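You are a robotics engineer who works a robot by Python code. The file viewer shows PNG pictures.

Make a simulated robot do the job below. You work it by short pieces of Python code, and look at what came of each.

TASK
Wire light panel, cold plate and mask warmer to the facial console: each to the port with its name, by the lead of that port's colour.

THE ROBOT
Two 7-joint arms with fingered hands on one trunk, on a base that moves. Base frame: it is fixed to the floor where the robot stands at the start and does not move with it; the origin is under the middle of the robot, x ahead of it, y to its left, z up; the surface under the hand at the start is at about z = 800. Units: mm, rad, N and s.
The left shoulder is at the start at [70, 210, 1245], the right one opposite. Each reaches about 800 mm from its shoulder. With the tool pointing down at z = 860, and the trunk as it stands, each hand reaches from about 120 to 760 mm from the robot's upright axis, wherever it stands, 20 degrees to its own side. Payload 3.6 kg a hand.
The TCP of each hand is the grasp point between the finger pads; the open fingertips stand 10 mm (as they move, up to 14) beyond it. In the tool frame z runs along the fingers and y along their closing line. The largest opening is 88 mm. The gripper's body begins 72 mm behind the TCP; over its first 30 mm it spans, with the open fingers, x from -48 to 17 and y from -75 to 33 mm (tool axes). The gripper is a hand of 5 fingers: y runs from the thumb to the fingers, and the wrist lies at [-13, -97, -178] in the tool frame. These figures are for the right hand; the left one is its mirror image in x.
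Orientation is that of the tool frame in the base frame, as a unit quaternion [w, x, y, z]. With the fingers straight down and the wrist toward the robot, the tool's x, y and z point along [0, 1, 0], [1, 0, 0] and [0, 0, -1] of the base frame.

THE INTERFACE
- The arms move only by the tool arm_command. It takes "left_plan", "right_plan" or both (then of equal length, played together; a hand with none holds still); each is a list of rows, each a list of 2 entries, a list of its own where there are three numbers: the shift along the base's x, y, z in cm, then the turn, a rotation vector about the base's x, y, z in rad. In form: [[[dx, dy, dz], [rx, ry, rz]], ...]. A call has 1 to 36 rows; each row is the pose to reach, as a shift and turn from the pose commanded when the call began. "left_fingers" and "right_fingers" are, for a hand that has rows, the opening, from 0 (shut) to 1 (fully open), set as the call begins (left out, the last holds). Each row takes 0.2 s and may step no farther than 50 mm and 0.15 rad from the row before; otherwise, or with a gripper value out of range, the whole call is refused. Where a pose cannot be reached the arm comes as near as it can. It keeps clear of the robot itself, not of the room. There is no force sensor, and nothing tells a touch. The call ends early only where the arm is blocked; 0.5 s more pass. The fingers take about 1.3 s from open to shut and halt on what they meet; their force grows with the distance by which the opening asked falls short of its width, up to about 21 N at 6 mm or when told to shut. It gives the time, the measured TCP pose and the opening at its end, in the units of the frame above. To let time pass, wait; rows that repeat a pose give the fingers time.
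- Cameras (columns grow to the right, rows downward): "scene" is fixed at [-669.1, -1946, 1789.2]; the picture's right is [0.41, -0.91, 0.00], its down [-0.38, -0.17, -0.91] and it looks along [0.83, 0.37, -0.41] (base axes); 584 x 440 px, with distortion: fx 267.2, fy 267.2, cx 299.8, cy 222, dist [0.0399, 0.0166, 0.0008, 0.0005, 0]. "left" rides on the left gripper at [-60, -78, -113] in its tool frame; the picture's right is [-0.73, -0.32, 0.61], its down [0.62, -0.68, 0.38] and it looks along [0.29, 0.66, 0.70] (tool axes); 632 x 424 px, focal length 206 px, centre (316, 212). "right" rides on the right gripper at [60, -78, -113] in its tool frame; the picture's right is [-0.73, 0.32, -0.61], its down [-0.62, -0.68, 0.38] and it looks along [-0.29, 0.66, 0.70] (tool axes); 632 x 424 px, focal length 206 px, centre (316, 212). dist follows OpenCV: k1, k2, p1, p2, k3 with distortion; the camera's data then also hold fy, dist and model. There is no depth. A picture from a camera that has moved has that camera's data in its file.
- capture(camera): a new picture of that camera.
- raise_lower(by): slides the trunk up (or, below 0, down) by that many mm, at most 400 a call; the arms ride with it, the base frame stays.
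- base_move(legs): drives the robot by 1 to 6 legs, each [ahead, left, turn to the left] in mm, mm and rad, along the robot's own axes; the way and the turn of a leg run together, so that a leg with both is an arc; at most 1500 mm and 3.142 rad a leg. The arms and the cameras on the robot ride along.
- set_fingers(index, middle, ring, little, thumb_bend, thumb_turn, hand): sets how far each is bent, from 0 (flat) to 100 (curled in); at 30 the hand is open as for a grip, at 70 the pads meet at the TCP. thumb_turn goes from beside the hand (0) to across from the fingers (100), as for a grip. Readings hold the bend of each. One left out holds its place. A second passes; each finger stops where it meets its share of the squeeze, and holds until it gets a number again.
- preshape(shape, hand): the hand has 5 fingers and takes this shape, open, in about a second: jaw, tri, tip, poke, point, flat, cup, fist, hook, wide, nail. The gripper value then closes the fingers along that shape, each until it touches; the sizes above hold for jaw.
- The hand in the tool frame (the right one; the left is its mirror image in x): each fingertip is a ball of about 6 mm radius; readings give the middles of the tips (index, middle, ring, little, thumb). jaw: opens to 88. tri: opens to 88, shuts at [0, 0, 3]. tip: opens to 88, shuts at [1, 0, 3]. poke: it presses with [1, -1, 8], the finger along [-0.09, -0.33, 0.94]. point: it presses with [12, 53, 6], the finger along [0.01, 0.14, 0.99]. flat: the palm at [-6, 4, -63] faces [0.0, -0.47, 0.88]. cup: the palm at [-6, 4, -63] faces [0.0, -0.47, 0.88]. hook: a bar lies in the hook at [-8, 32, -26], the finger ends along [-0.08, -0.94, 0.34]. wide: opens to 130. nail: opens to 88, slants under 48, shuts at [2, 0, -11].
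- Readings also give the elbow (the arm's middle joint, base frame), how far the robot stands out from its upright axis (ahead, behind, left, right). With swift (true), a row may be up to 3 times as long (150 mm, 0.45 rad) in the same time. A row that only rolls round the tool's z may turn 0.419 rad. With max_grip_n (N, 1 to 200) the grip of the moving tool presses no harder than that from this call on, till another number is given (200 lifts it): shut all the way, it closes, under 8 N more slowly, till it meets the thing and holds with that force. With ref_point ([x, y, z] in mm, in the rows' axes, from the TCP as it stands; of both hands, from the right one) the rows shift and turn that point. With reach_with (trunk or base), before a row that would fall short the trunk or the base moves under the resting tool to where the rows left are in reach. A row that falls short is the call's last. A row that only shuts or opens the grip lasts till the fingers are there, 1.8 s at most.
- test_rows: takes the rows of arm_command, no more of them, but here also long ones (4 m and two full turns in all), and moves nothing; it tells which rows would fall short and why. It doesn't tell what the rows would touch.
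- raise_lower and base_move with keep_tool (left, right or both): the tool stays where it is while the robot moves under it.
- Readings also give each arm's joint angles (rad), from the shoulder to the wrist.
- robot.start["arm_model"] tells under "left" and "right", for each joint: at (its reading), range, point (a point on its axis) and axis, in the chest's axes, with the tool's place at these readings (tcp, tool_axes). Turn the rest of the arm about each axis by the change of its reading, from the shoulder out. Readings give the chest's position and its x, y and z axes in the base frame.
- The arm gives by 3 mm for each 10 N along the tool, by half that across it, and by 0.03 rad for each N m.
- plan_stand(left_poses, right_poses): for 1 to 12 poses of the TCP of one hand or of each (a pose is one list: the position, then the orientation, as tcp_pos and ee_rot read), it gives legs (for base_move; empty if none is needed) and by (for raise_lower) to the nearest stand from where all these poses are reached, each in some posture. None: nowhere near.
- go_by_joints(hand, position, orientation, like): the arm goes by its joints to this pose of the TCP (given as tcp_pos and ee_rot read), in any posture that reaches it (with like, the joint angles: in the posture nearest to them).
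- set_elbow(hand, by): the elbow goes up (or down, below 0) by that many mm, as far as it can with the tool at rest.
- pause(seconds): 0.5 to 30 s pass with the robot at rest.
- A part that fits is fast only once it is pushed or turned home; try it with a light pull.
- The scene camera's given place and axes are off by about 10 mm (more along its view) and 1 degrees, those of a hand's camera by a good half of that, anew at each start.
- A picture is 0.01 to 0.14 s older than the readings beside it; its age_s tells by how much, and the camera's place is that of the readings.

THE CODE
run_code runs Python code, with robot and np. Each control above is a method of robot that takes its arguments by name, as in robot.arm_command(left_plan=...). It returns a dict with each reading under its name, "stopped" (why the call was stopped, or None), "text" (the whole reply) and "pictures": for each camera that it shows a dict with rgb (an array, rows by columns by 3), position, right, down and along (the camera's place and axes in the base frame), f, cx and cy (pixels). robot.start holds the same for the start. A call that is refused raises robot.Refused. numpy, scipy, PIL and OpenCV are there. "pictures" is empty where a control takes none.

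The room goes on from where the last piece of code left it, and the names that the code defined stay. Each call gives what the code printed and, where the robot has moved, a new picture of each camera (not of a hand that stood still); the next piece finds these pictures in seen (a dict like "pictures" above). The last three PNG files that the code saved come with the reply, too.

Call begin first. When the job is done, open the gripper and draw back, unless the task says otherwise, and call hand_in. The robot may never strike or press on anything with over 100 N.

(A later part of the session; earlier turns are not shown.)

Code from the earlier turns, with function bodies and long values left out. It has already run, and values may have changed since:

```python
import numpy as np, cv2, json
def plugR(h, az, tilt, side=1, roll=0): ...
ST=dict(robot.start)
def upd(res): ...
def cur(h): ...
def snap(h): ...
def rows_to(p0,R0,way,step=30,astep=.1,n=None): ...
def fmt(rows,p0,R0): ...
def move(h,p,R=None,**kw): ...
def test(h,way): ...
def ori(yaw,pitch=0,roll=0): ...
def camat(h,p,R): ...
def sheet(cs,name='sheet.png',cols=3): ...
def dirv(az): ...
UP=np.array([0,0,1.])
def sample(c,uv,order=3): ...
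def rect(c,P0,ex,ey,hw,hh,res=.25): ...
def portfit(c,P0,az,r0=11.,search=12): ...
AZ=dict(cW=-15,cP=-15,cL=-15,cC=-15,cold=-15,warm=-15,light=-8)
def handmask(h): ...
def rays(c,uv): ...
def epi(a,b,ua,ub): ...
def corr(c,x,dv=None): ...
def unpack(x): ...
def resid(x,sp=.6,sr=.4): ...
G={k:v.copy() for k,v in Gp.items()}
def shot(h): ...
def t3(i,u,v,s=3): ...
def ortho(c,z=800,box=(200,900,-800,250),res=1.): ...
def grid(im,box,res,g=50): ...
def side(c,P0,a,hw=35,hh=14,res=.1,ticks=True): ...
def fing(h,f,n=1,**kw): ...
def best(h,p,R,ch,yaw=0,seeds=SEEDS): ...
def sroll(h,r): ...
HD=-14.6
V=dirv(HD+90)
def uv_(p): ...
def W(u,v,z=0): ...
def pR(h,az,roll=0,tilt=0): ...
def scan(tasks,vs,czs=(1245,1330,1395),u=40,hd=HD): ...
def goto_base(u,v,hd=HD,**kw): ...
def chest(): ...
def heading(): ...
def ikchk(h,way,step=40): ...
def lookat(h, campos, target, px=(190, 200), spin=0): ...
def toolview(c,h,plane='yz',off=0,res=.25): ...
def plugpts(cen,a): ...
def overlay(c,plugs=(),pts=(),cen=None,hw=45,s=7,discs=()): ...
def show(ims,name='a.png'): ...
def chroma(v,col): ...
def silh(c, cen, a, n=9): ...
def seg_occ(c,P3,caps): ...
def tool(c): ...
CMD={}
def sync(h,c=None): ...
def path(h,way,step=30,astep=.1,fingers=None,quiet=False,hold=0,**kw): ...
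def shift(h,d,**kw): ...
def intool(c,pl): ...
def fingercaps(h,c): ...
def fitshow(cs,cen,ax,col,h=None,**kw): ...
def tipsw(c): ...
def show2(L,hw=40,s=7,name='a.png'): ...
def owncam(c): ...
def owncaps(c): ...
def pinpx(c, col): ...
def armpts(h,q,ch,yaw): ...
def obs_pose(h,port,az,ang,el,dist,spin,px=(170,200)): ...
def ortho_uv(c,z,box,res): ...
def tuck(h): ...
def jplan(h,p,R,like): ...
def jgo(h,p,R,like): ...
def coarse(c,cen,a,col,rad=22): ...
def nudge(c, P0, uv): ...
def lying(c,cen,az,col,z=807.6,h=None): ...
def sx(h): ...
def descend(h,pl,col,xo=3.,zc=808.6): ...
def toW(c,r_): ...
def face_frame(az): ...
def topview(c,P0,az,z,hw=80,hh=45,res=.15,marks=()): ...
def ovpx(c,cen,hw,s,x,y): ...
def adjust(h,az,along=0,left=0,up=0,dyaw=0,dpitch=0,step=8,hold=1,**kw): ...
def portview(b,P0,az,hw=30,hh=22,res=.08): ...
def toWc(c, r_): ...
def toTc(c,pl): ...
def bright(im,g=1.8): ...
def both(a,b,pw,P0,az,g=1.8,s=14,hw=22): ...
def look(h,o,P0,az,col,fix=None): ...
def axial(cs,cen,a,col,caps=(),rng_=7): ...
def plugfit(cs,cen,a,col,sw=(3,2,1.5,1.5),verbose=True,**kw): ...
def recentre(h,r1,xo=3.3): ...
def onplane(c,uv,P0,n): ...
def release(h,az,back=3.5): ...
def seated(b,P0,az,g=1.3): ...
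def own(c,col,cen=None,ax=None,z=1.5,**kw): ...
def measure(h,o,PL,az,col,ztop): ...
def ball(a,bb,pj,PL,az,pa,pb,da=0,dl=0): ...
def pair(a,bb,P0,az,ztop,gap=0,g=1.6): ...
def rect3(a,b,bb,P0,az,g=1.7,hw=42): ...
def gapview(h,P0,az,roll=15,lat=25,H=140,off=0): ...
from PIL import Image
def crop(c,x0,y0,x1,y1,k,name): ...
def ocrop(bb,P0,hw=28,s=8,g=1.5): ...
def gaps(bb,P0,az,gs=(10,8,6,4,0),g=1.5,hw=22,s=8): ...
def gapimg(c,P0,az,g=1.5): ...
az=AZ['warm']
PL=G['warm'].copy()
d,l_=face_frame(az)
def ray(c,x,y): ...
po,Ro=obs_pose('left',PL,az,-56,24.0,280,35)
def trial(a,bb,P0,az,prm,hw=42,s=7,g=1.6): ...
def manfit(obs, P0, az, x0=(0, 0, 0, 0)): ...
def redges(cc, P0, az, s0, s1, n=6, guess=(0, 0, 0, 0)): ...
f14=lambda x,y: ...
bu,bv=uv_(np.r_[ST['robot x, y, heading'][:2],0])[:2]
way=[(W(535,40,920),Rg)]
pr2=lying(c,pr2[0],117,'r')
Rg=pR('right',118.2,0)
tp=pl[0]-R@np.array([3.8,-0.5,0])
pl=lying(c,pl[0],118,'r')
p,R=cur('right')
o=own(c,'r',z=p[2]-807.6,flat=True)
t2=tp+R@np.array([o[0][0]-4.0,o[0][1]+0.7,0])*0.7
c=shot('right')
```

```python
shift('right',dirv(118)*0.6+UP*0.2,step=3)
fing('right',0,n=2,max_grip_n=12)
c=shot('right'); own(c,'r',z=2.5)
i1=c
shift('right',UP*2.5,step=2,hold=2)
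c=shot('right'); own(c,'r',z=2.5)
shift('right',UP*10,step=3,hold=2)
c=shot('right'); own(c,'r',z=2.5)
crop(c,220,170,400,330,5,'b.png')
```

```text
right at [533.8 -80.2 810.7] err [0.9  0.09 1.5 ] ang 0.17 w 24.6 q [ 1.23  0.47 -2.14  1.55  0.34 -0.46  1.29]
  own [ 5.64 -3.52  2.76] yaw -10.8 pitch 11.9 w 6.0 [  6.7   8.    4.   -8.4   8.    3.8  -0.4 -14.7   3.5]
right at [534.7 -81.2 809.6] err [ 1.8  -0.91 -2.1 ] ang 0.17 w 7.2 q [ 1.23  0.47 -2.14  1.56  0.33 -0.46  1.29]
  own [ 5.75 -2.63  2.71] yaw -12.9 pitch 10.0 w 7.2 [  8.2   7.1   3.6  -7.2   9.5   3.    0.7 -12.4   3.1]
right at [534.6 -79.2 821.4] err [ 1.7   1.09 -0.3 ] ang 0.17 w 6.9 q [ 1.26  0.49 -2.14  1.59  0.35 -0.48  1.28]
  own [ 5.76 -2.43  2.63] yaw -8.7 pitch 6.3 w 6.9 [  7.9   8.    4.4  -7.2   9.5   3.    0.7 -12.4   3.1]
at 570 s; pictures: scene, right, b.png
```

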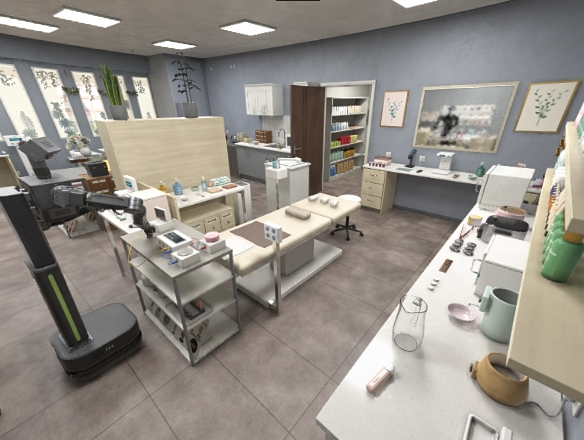

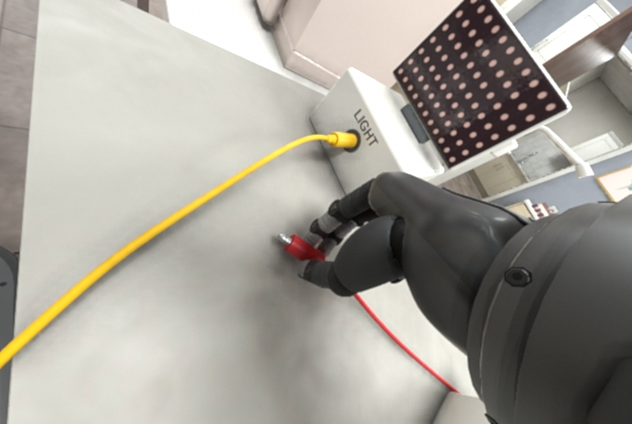

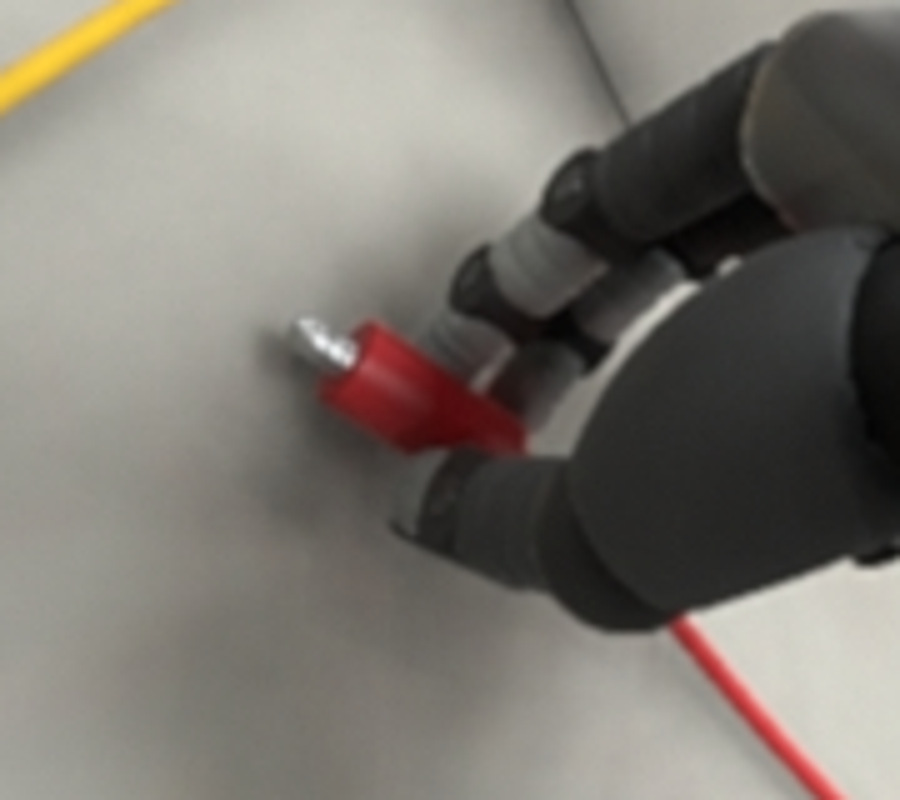

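```python
path('right',[(W(530,35,855),Rg),(W(520,0,870),pR('right',100,0))],step=12)
r=robot.raise_lower(by=90,keep_tool='right'); upd(r); CMD.clear()
print(r['stopped'],ST['chest position'],ST['right_joint angles'],ST['right_elbow'])
c=shot('right'); own(c,'r',z=2.5)
az=AZ['cW']; PL=G['cW'].copy(); d,l_=face_frame(az); print(uv_(PL),az)
roll=22
way=[(W(490,-30,875),pR('right',65,8)),(W(465,-65,878),pR('right',30,18)),(W(452,-105,875),pR('right',0,roll)),(W(452,-146,865),pR('right',az,roll))]
print(ikchk('right',way+[(W(460,-146,843),pR('right',az,roll)),(W(510,-146,843),pR('right',az,roll))])); test('right',way+[(W(460,-146,843),pR('right',az,roll)),(W(510,-146,843),pR('right',az,roll))])
```

```text
right at [ 502.9 -130.1  868.8] err [-0.31  0.98 -1.2 ] ang 0.23 w 6.9 q [ 1.28  0.71 -2.06  1.89  0.3  -0.8   1.47]
None [79.6, 79.5, 1382.5] [1.072, 0.595, -2.049, 1.604, 0.112, -0.667, 1.574] [283.0, -338.2, 1239.8]
  own [ 6.16 -2.78  2.44] yaw 1.4 pitch -8.4 w 6.2 [  9.1   6.9   4.5  -7.3   8.2   2.    1.  -12.6   3.4]
[ 519.89 -145.93  841.16] -16.5
(np.float64(0.0), np.float64(0.16), array([ 0.75,  0.71, -1.45,  1.37,  0.83, -1.25,  2.49]))
every row is in reach
right fingertips at the last pose, as now bent (base frame): [[463.0, -278.0, 838.0], [448.0, -275.0, 838.0], [432.0, -281.0, 897.0], [422.0, -279.0, 901.0], [462.0, -258.0, 846.0]]
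at 575 s; pictures: scene, right, left
```

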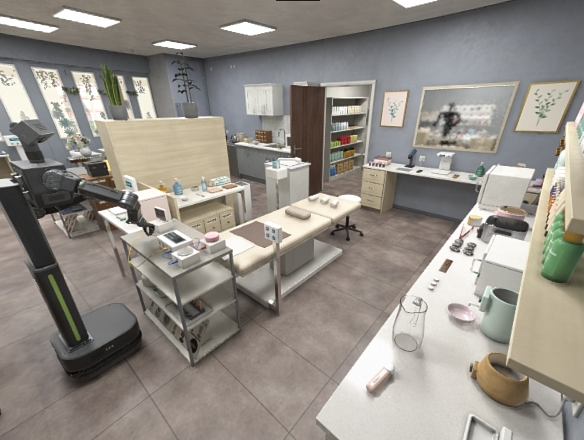

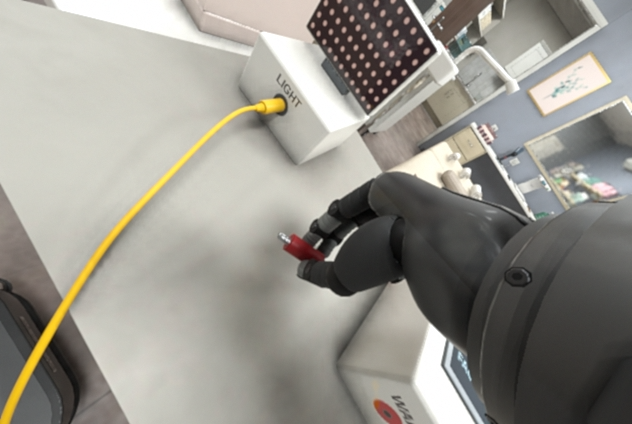

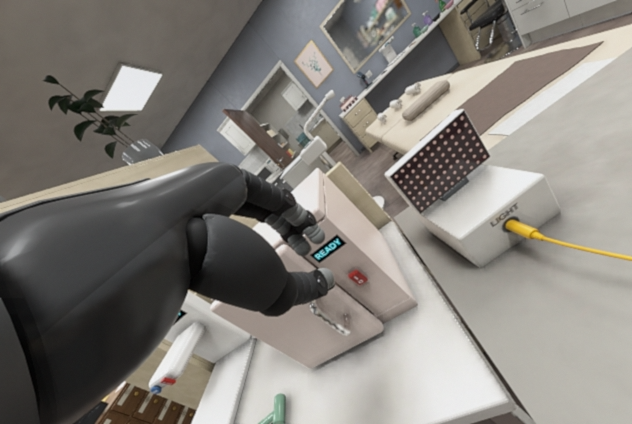

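```python
path('right',way[:2],step=15)
c0=shot('right'); own(c0,'r',z=2.5)
path('right',way[2:3],step=15)
c=shot('right'); own(c,'r',z=2.5)
Image.fromarray(c0['rgb']).resize((1264,848),Image.LANCZOS).save('r0.png')
```

```text
right at [ 434.9 -181.2  878.3] err [ 1.3  -1.09  0.3 ] ang 0.24 w 7.7 q [ 0.93  0.7  -1.77  1.73  0.61 -1.27  2.18]
  own [ 6.79 -3.12  2.74] yaw -15.3 pitch 3.8 w 7.7 [  8.1   8.8   2.8  -7.8   8.2   3.4  -0.7 -13.1   3. ]
right at [ 411.5 -213.8  876.4] err [0.56 1.74 1.4 ] ang 0.19 w 6.7 q [ 0.82  0.79 -1.62  1.73  0.73 -1.33  2.51]
  own [ 7.23 -3.14  2.78] yaw -15.3 pitch 3.6 w 6.7 [  8.    6.6   4.   -7.8   8.2   3.4  -0.4 -13.1   3.1]
at 580 s; pictures: scene, right, r0.png
```

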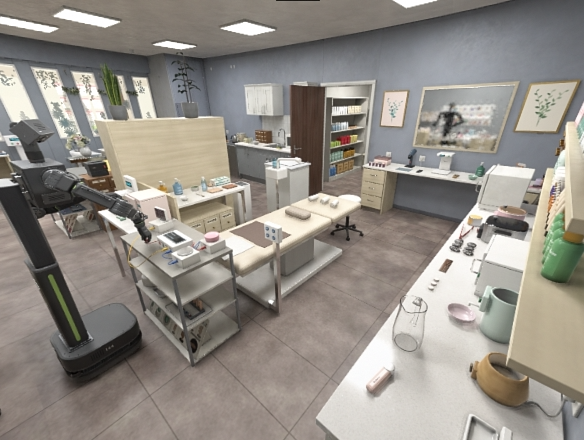

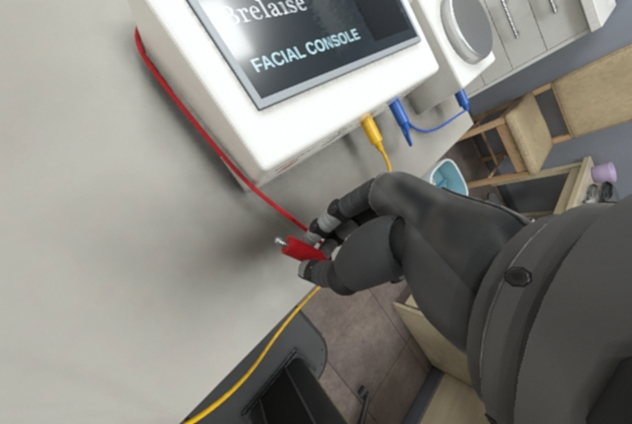

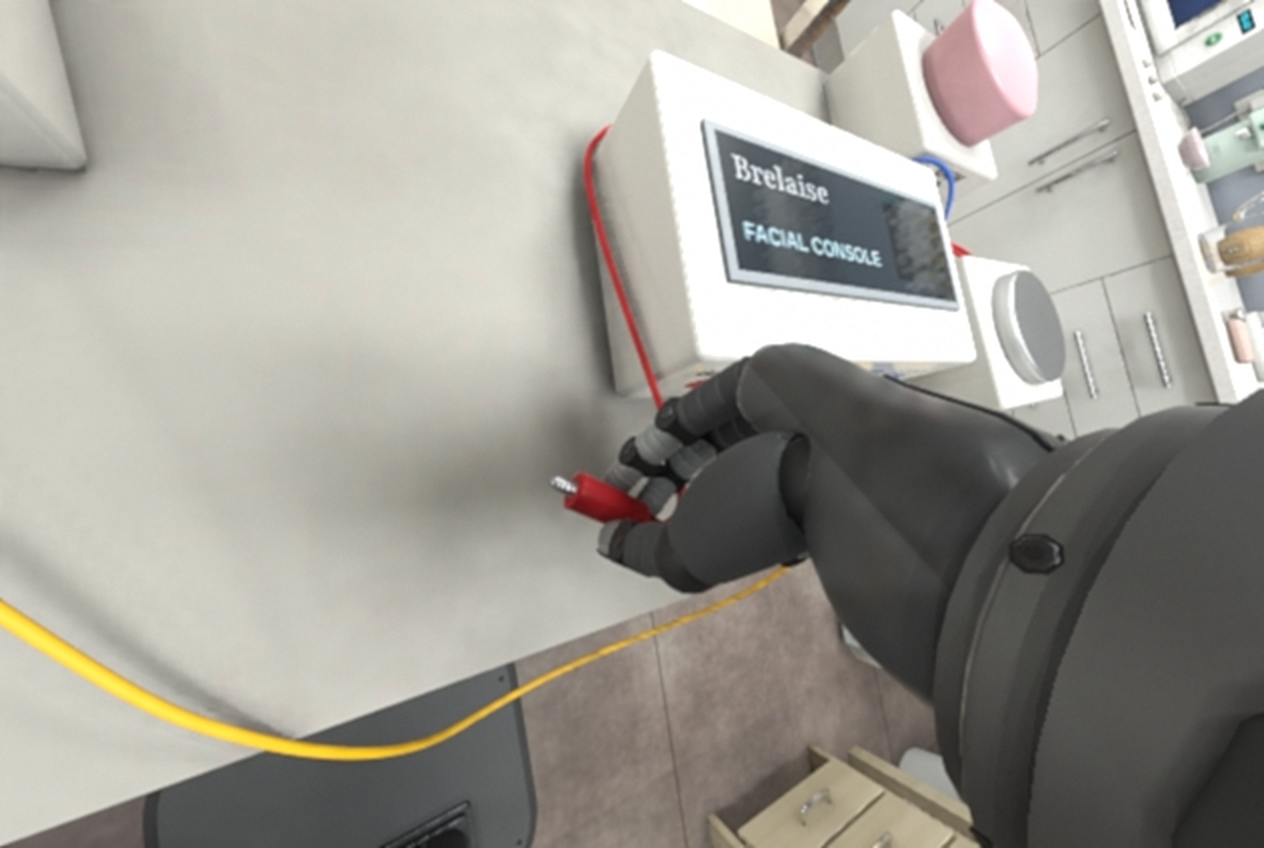

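```python
po,Ro=obs_pose('left',PL,az,-50,24,310,35)
print(uv_(po),uv_(cur('left')[0]))
test('left',[(po+UP*80+V*120,Ro),(po,Ro)])
path('left',[(po+UP*80+V*120,Ro),(po,Ro)],step=40)
l=shot('left'); c=shot('right')
p,R=cur('right')
o=plugfit([c,l],p+R@np.array([6,-3,2.5]),R@np.array([1,-0.1,0.]),'r')
print('tool',R.T@(o[0]-p),R.T@o[1])
Image.fromarray(l['rgb']).resize((1264,848),Image.LANCZOS).save('l.png')
show([overlay(c,plugs=[o[:2]],cen=o[0]),overlay(l,plugs=[o[:2]],cen=o[0])])
```

```text
[487.58  39.91 939.02] [ 477.83  319.36 1063.2 ]
every row is in reach
left fingertips at the last pose, as now bent (base frame): [[483.0, -99.0, 947.0], [494.0, -91.0, 947.0], [476.0, -43.0, 970.0], [482.0, -34.0, 972.0], [476.0, -77.0, 927.0]]
left at [481.7 -86.1 937.9] err [-0.2  -1.82 -1.12] ang 0.28 w 17.4 q [-0.06  0.17 -0.7   1.57 -0.08 -0.01  0.14]
plug [ 417.53 -213.46  874.85] az 11.9 el 4.7 n 29 rms 0.24 bias -0.22 
tool [6.24 0.03 1.54] [ 0.97 -0.22 -0.  ]
at 584 s; pictures: scene, left, l.png, a.png
```

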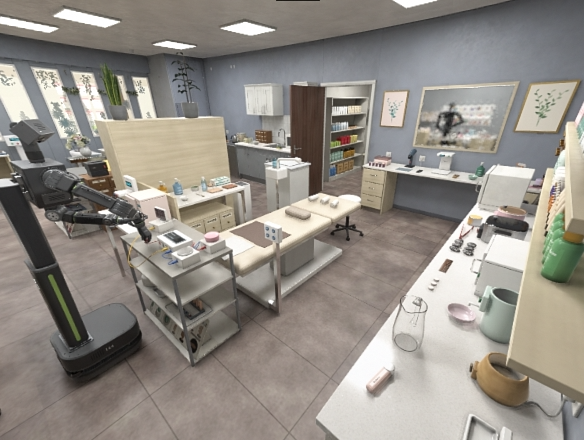

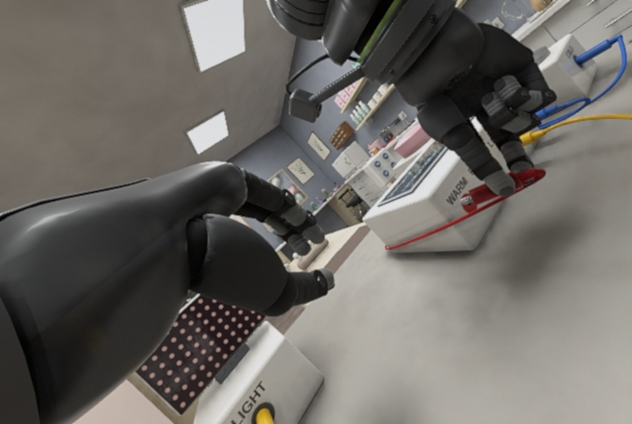

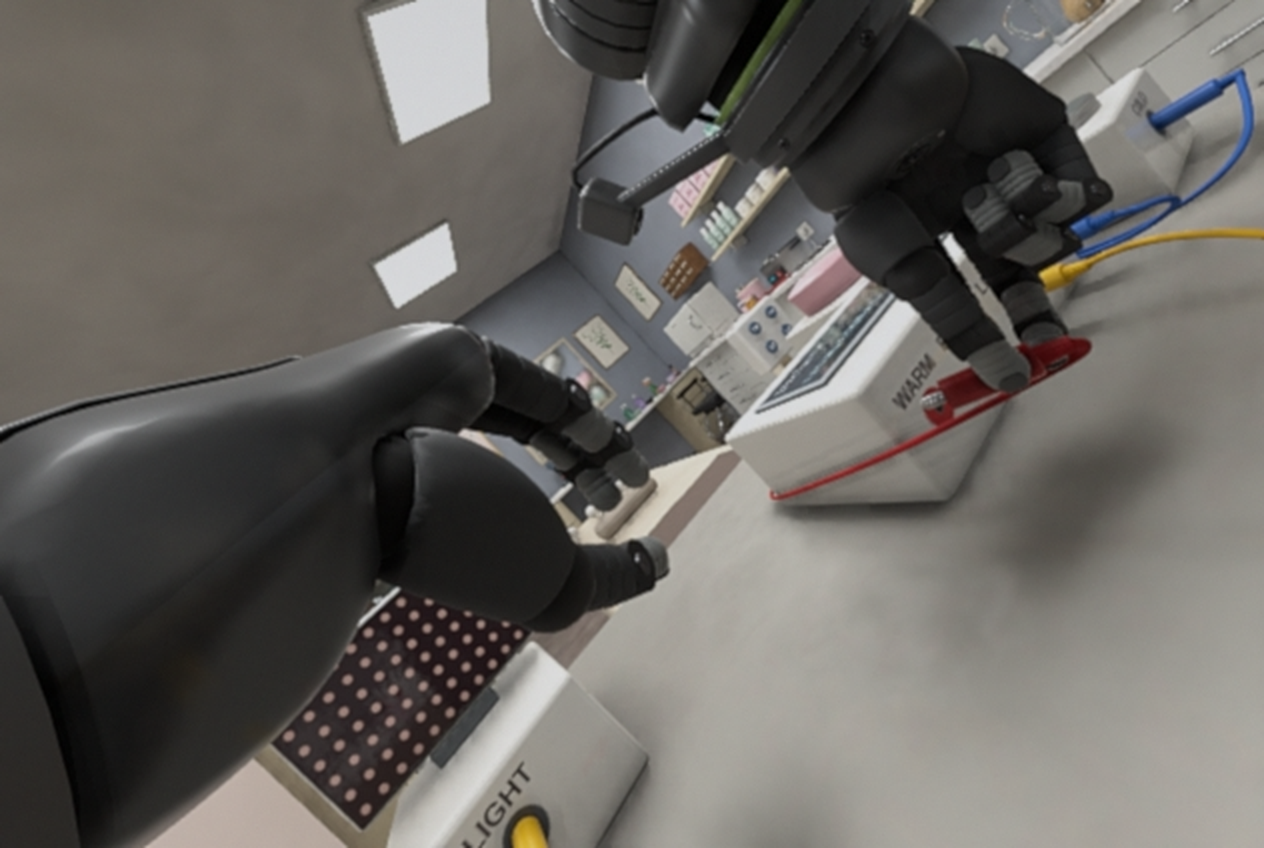

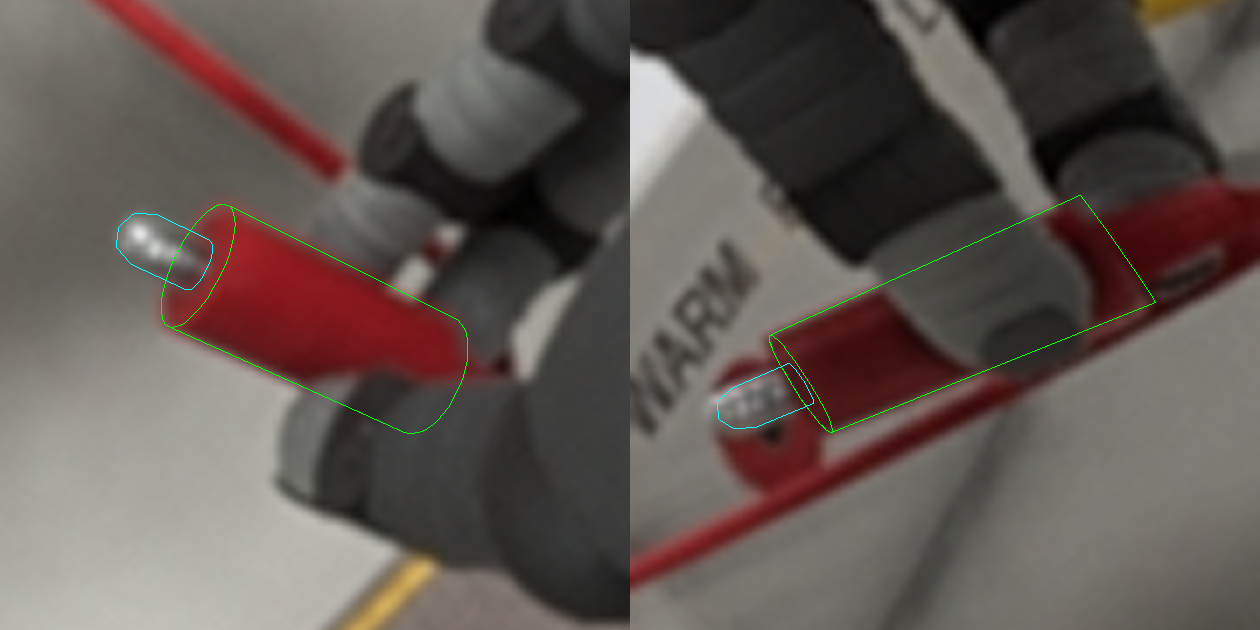

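```python
p,R=cur('right')
move('right',W(470,-85,862),CMD['right'][1],step=10,hold=1)
c=shot('right'); own(c,'r',z=2.5)
cam=W(690,20,1040)
p2,R2=lookat('left',cam,W(690,-330,830),px=(470,170),spin=35)
for nm,q in [('tcp',[0,0,0]),('cam',[-60,-78,-113]),('wrist',[13,-97,-178]),('little',[48,0,-50])]:
    print(nm,uv_(p2+R2@np.array(q,float)))
print(ikchk('left',[(p2,R2)]))
for spin in (20,35,50):
  for cam in (W(560,40,1080),W(600,20,1100),W(640,0,1100)):
    p2,R2=lookat('left',cam,W(700,-300,830),px=(500,150),spin=spin)
    print(spin,uv_(cam),uv_(p2),uv_(p2+R2@np.array([13,-97,-178.])),ikchk('left',[(p2,R2)])[:2])
```

```text
right at [ 434.  -201.9  861.4] err [ 0.6  -1.17 -0.6 ] ang 0.27 w 6.6 q [ 0.83  0.7  -1.64  1.61  0.75 -1.31  2.5 ]
  own [ 7.68 -3.32  2.52] yaw -13.1 pitch 3.7 w 6.6 [  7.6   6.1   2.4  -8.2   7.8   3.1  -0.4 -13.1   3.1]
tcp [644.5 -30.6 906.5]
cam [ 690.   20. 1040.]
wrist [ 785.62   -5.73 1050.47]
little [705.66 -61.11 917.97]
(np.float64(276.0), np.float64(0.17), array([ 1.16, -0.18, -1.83,  0.47, -0.73,  1.24,  1.92]))
20 [ 560.   40. 1080.] [505.48 -23.42 955.67] [ 655.13   63.36 1062.13] (np.float64(94.4), np.float64(0.03))
20 [ 600.   20. 1100.] [537.1  -28.7  973.02] [ 696.37   36.36 1081.01] (np.float64(144.3), np.float64(0.03))
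20 [ 640.   -0. 1100.] [571.19 -36.16 971.9 ] [ 737.38    6.97 1080.44] (np.float64(202.4), np.float64(0.03))
35 [ 560.   40. 1080.] [523.8   -5.83 942.01] [ 659.06   49.6  1083.05] (np.float64(93.0), np.float64(0.06))
35 [ 600.   20. 1100.] [556.57 -11.76 960.15] [ 699.57   20.74 1100.71] (np.float64(139.5), np.float64(0.03))
35 [ 640.   -0. 1100.] [592.23 -20.81 959.51] [ 739.09   -9.75 1099.4 ] (np.float64(202.9), np.float64(0.03))
50 [ 560.   40. 1080.] [546.76   9.6  933.87] [ 656.72   34.03 1102.91] (np.float64(92.3), np.float64(0.03))
50 [ 600.   20. 1100.] [580.6    2.22 952.49] [ 696.33    3.95 1119.41] (np.float64(145.0), np.float64(0.03))
50 [ 640.   -0. 1100.] [617.53  -9.11 952.13] [ 734.27  -26.92 1117.41] (np.float64(202.5), np.float64(0.03))
at 585 s; pictures: scene, right
```

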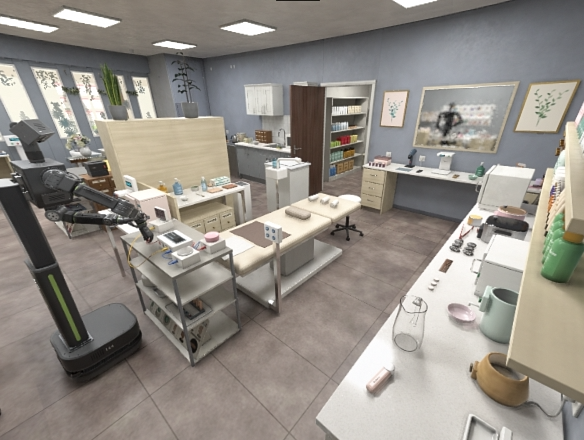

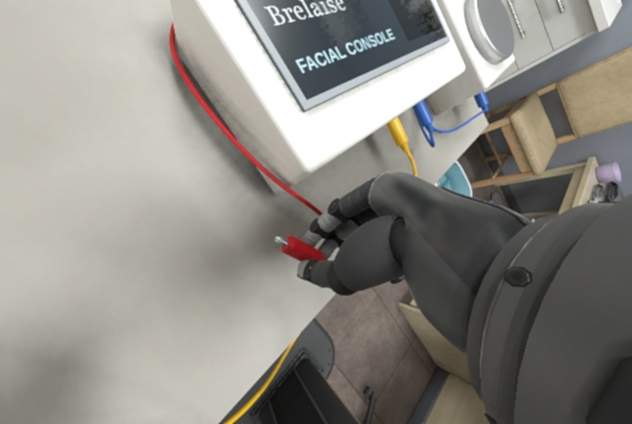

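```python
for cam in (W(600,60,1130),W(620,60,1160)):
  for spin in (20,35,50):
    p2,R2=lookat('left',cam,W(690,-280,830),px=(170,200),spin=spin)
    print(spin,uv_(cam),uv_(p2),uv_(p2+R2@np.array([13,-97,-178.])),ikchk('left',[(p2,R2)])[:2])
```

```text
20 [ 600.   60. 1130.] [ 711.5    -2.29 1051.64] [ 636.7   141.21 1174.41] (np.float64(0.0), np.float64(0.31))
35 [ 600.   60. 1130.] [ 712.94  -17.92 1069.77] [ 640.1   132.08 1185.78] (np.float64(0.0), np.float64(0.32))
50 [ 600.   60. 1130.] [ 708.25  -34.16 1086.78] [ 639.68  122.12 1196.94] (np.float64(0.0), np.float64(0.32))
20 [ 620.   60. 1160.] [ 726.98   -4.15 1076.97] [ 661.67  136.6  1208.07] (np.float64(0.0), np.float64(0.26))
35 [ 620.   60. 1160.] [ 727.74  -20.76 1094.25] [ 664.67  126.71 1218.9 ] (np.float64(0.0), np.float64(0.2))
50 [ 620.   60. 1160.] [ 722.34  -37.6  1110.45] [ 663.82  116.21 1229.53] (np.float64(0.0), np.float64(0.19))
at 585 s; pictures: none, as the robot has not moved
```

```python
p2,R2=lookat('left',W(600,60,1130),W(690,-280,830),px=(170,200),spin=45)
path('left',[(W(500,120,1010),Ro),(W(620,70,1090),Ro),(p2,R2)],step=40)
l=shot('left')
crop(l,340,80,632,330,5,'l.png')
```

```text
left at [ 685.4 -208.3 1080.2] err [ 5.1  -1.39 -1.11] ang 0.2 w 17.4 q [ 1.48 -0.15 -2.47  0.66  0.92  0.47  0.88]
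at 589 s; pictures: scene, left, l.png
```

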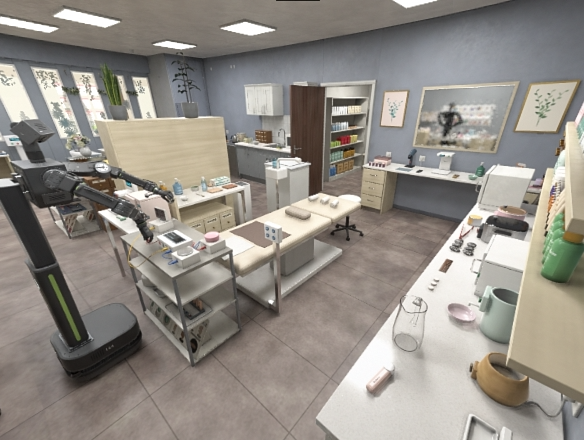

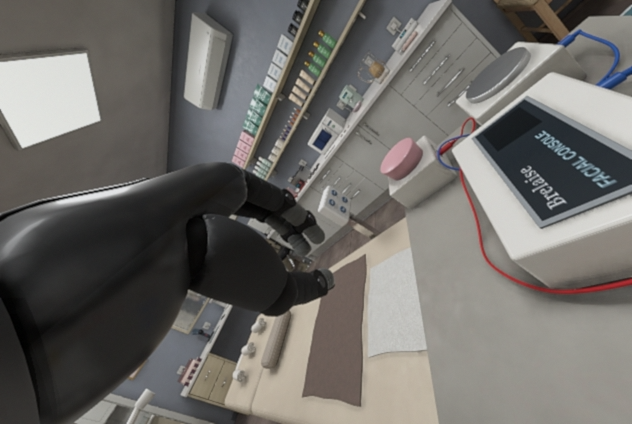

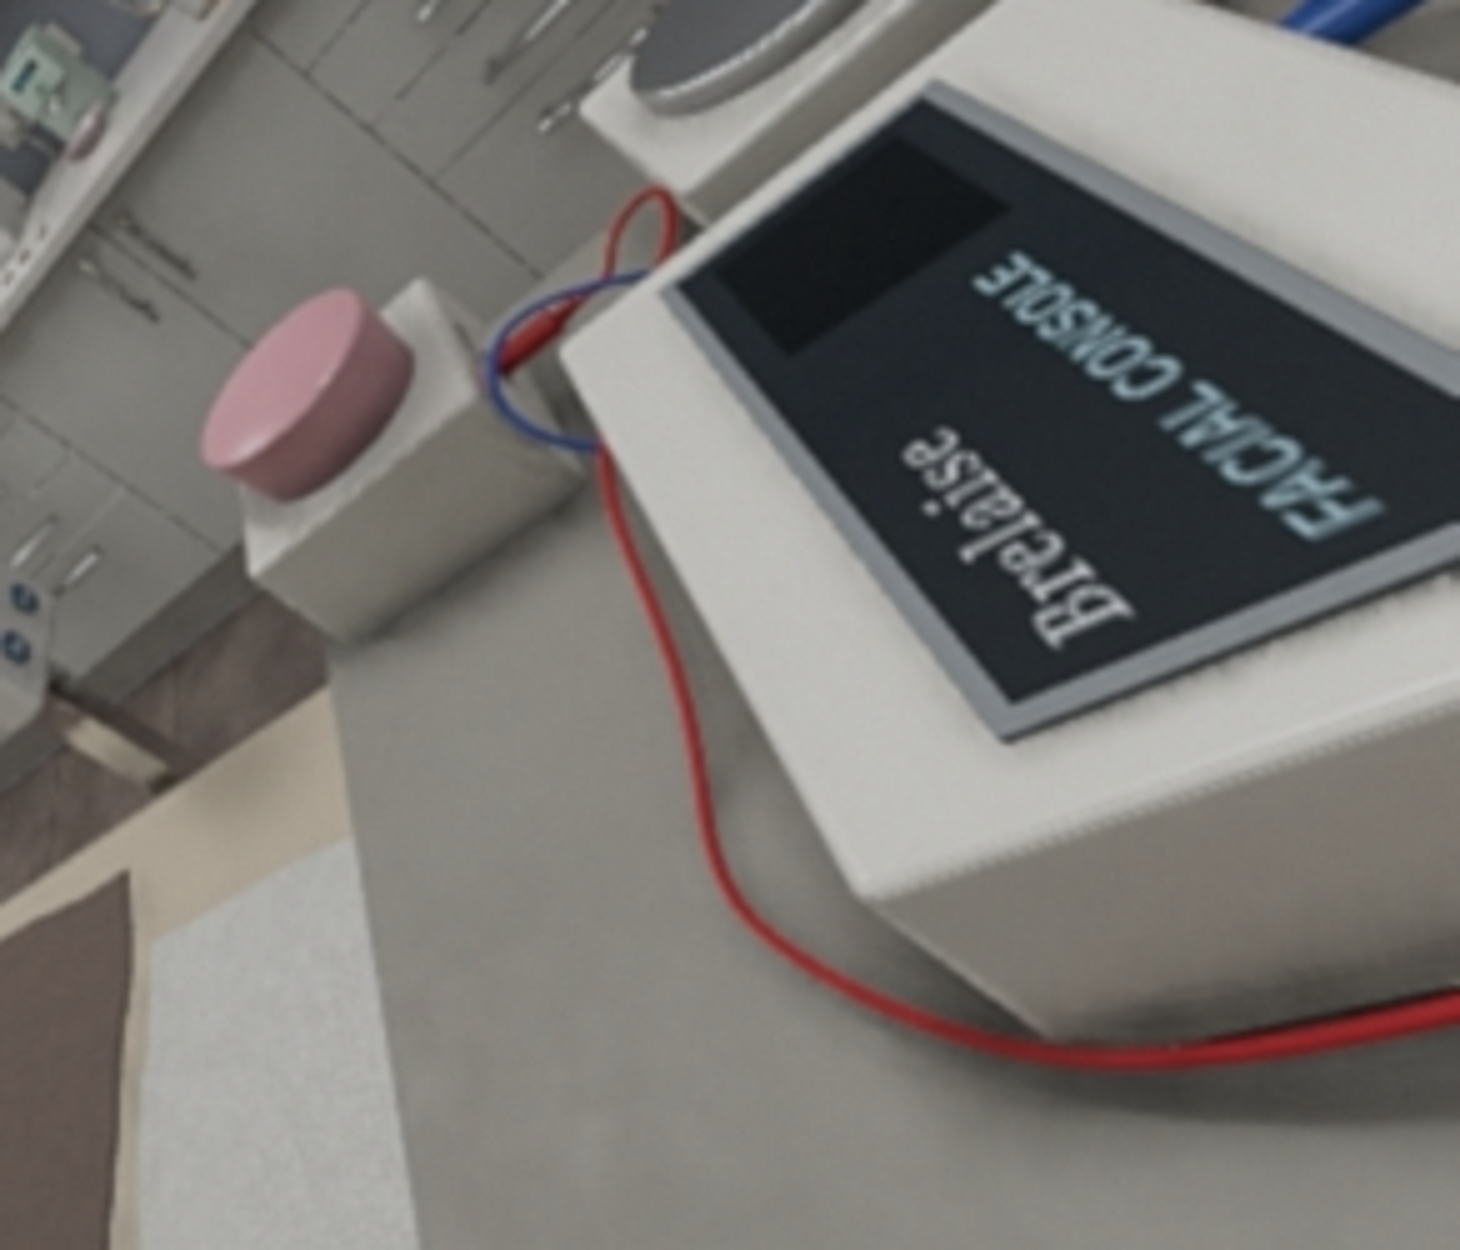

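```python
path('left',[(W(620,90,1100),Ro),(W(500,200,1060),Ro)],step=40)
way=[(W(478,-50,868),pR('right',35,16)),(W(500,-10,862),pR('right',70,5)),(W(520,25,845),pR('right',100,0)),(W(522,30,820),pR('right',100,0))]
test('right',way)
path('right',way,step=15)
c=shot('right'); own(c,'r',z=2.5)
shift('right',-UP*9.5,step=3,hold=2)
c=shot('right'); own(c,'r',z=2.5)
crop(c,220,170,400,330,5,'b.png')
```

```text
left at [ 533.2   67.9 1060. ] err [-1.07  0.39  0.  ] ang 0.11 w 17.4 q [-0.04  0.78 -0.6   2.09  0.19 -0.18  0.39]
every row is in reach
right fingertips at the last pose, as now bent (base frame): [[517.0, -95.0, 818.0], [520.0, -111.0, 818.0], [511.0, -126.0, 876.0], [512.0, -136.0, 880.0], [498.0, -107.0, 818.0]]
right at [ 512.3 -102.5  820.2] err [-0.41  0.05  0.2 ] ang 0.26 w 5.8 q [ 0.96  0.44 -2.04  1.38  0.05 -0.61  1.64]
  own [ 7.37 -2.94  3.63] yaw -14.5 pitch 2.3 w 5.8 [  7.6   6.1   2.4  -8.2   7.8   3.1  -0.4 -13.1   3.1]
right at [ 513.4 -102.5  811.5] err [0.69 0.05 1.  ] ang 0.26 w 5.1 q [ 0.94  0.43 -2.03  1.32  0.04 -0.58  1.65]
  own [ 7.46 -2.9   3.39] yaw -14.8 pitch 4.4 w 5.1 [  7.9   8.6   4.3  -8.2   7.8   3.1  -0.4 -13.1   3.1]
at 598 s; pictures: scene, right, left, b.png
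```

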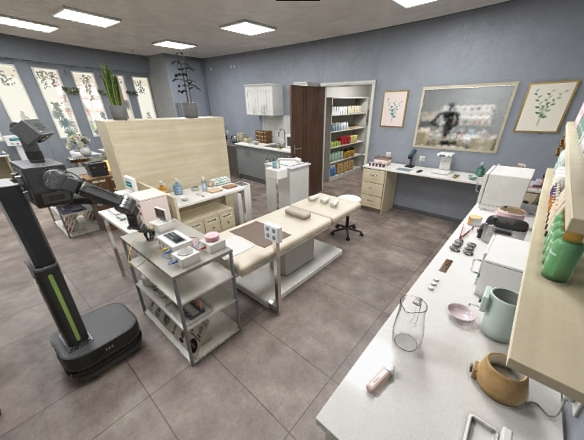

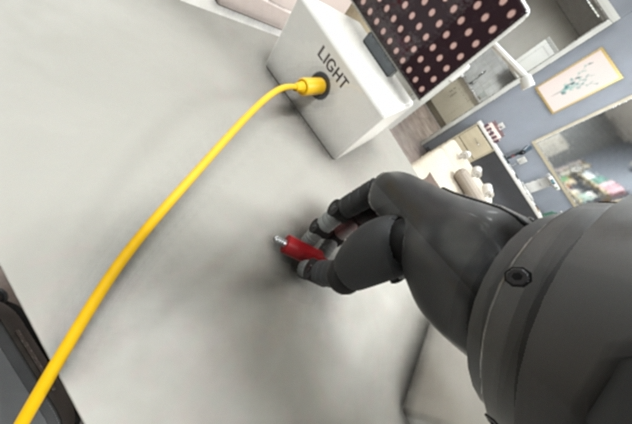

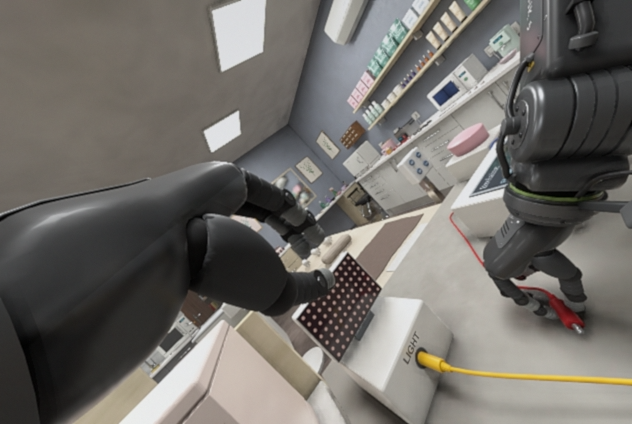

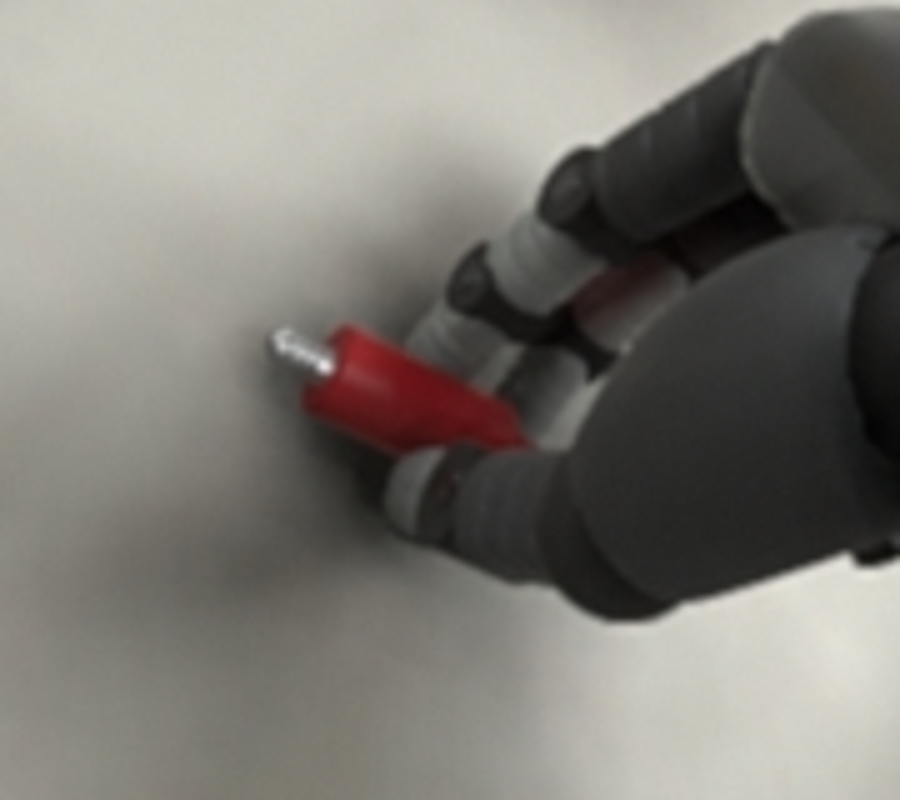

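```python
fing('right',0.28,n=3)
shift('right',UP*4,step=3,hold=1)
c=shot('right'); p,R=cur('right')
pl=lying(c,p+R@np.array([7,-2,0])-UP*(p[2]-807.6),113,'r')
o=own(c,'r',z=p[2]-807.6,flat=True)
crop(c,220,170,400,330,5,'b.png')
```

```text
right at [ 514.  -103.4  814.2] err [ 1.29 -0.85 -0.3 ] ang 0.26 w 26.3 q [ 0.96  0.43 -2.05  1.34  0.04 -0.59  1.67]
plug [518.08 -99.3  807.6 ] az 70.9 el 0.0 n 23 rms 0.47 bias 0.21 
  own [3.23 2.22 6.6 ] yaw 29.1 pitch -0.0 w 26.3 [  6.4  17.6   2.8  -7.9  18.6   3.1   0.4 -19.2   2.4]
at 601 s; pictures: scene, right, b.png
```

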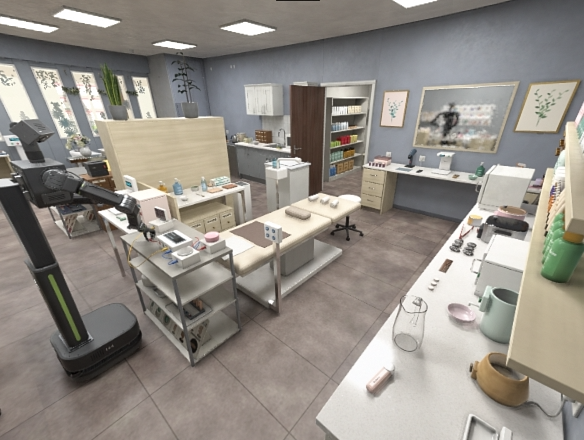

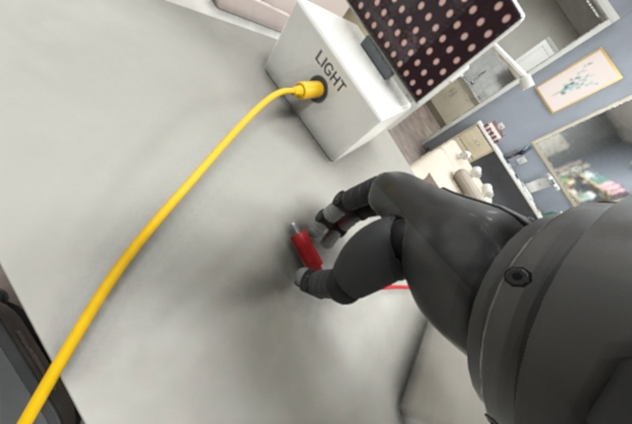

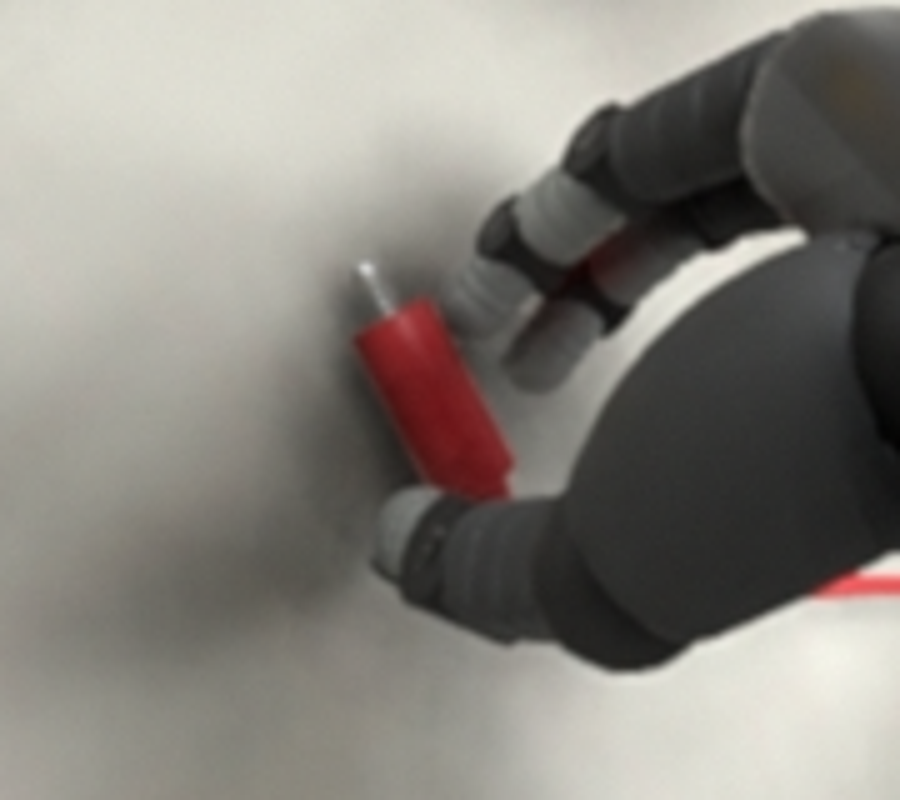

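```python
shift('right',UP*16,step=6,hold=1)
Rg=pR('right',71,0)
tp=pl[0]-Rg@np.array([2.5,-0.7,0]); tp[2]=830
move('right',tp,Rg,step=8,hold=2)
c=shot('right'); p,R=cur('right')
pl=lying(c,pl[0],71,'r'); print(R.T@(pl[0]-p), R.T@pl[1])
crop(c,220,170,420,350,5,'b.png')
```

```text
right at [ 514.4 -103.1  830.9] err [ 1.69 -0.55  0.4 ] ang 0.26 w 26.3 q [ 1.    0.46 -2.06  1.41  0.07 -0.62  1.64]
right at [ 519.8 -103.3  830.1] err [ 1.88 -1.41  0.1 ] ang 0.33 w 26.3 q [ 0.89  0.38 -1.9   1.38  0.16 -1.01  1.87]
plug [ 521.61 -102.23  807.6 ] az 69.6 el 0.0 n 21 rms 0.27 bias 0.03 
[ 1.62  1.49 22.49] [ 1.    0.02 -0.  ]
at 604 s; pictures: scene, right, b.png
```

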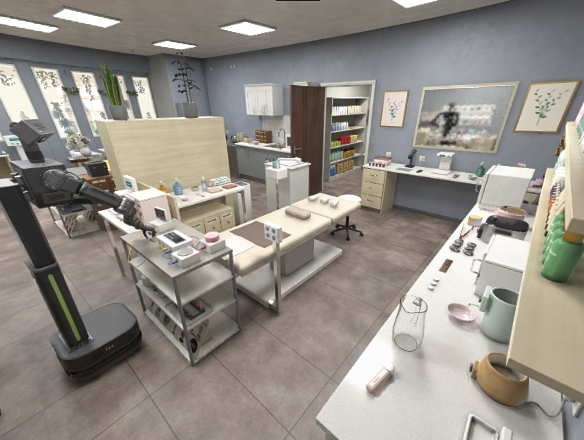

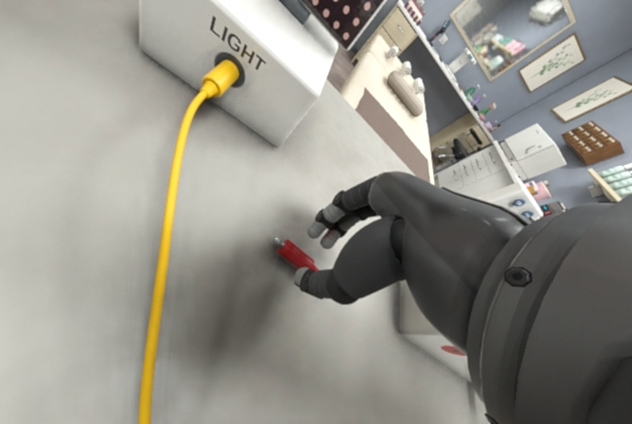

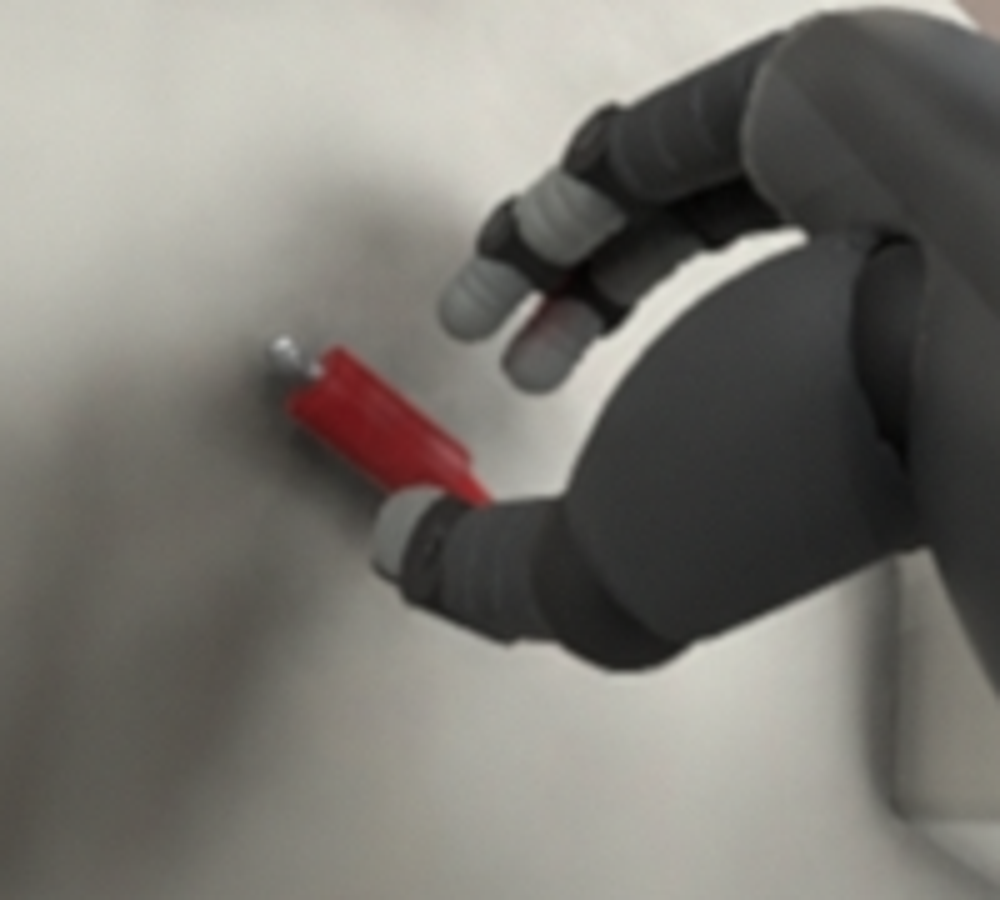

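```python
Rg=pR('right',70,0)
tp=pl[0]-R@np.array([2.3,-0.7,0]); tp[2]=816
move('right',tp,Rg,step=8,hold=1)
c=shot('right'); p,R=cur('right')
o=own(c,'r',z=p[2]-807.6,flat=True)
t2=tp+R@np.array([o[0][0]-2.3,o[0][1]+0.7,0])*0.7; t2[2]=809.2
move('right',t2,Rg,step=3,hold=2)
c=shot('right'); own(c,'r',z=2.5,flat=True)
crop(c,220,170,400,330,6,'a.png')
```

```text
right at [ 520.9 -104.1  816.6] err [-0.62  0.53  0.6 ] ang 0.38 w 26.3 q [ 0.88  0.35 -1.91  1.31  0.16 -0.98  1.89]
  own [ 4.12 -1.89  9.  ] yaw 0.9 pitch -0.0 w 26.3 [  6.4  17.6   2.8  -7.9  18.6   3.1   0.4 -19.2   2.4]
right at [ 521.6 -104.   809.2] err [ 0.42 -0.85  0.  ] ang 0.38 w 26.3 q [ 0.86  0.33 -1.91  1.28  0.15 -0.97  1.9 ]
  own [ 2.52 -0.32  2.5 ] yaw 1.2 pitch 0.0 w 26.3 [  6.4  17.6   2.8  -7.9  18.6   3.1   0.4 -19.2   2.4]
at 606 s; pictures: scene, right, a.png
```

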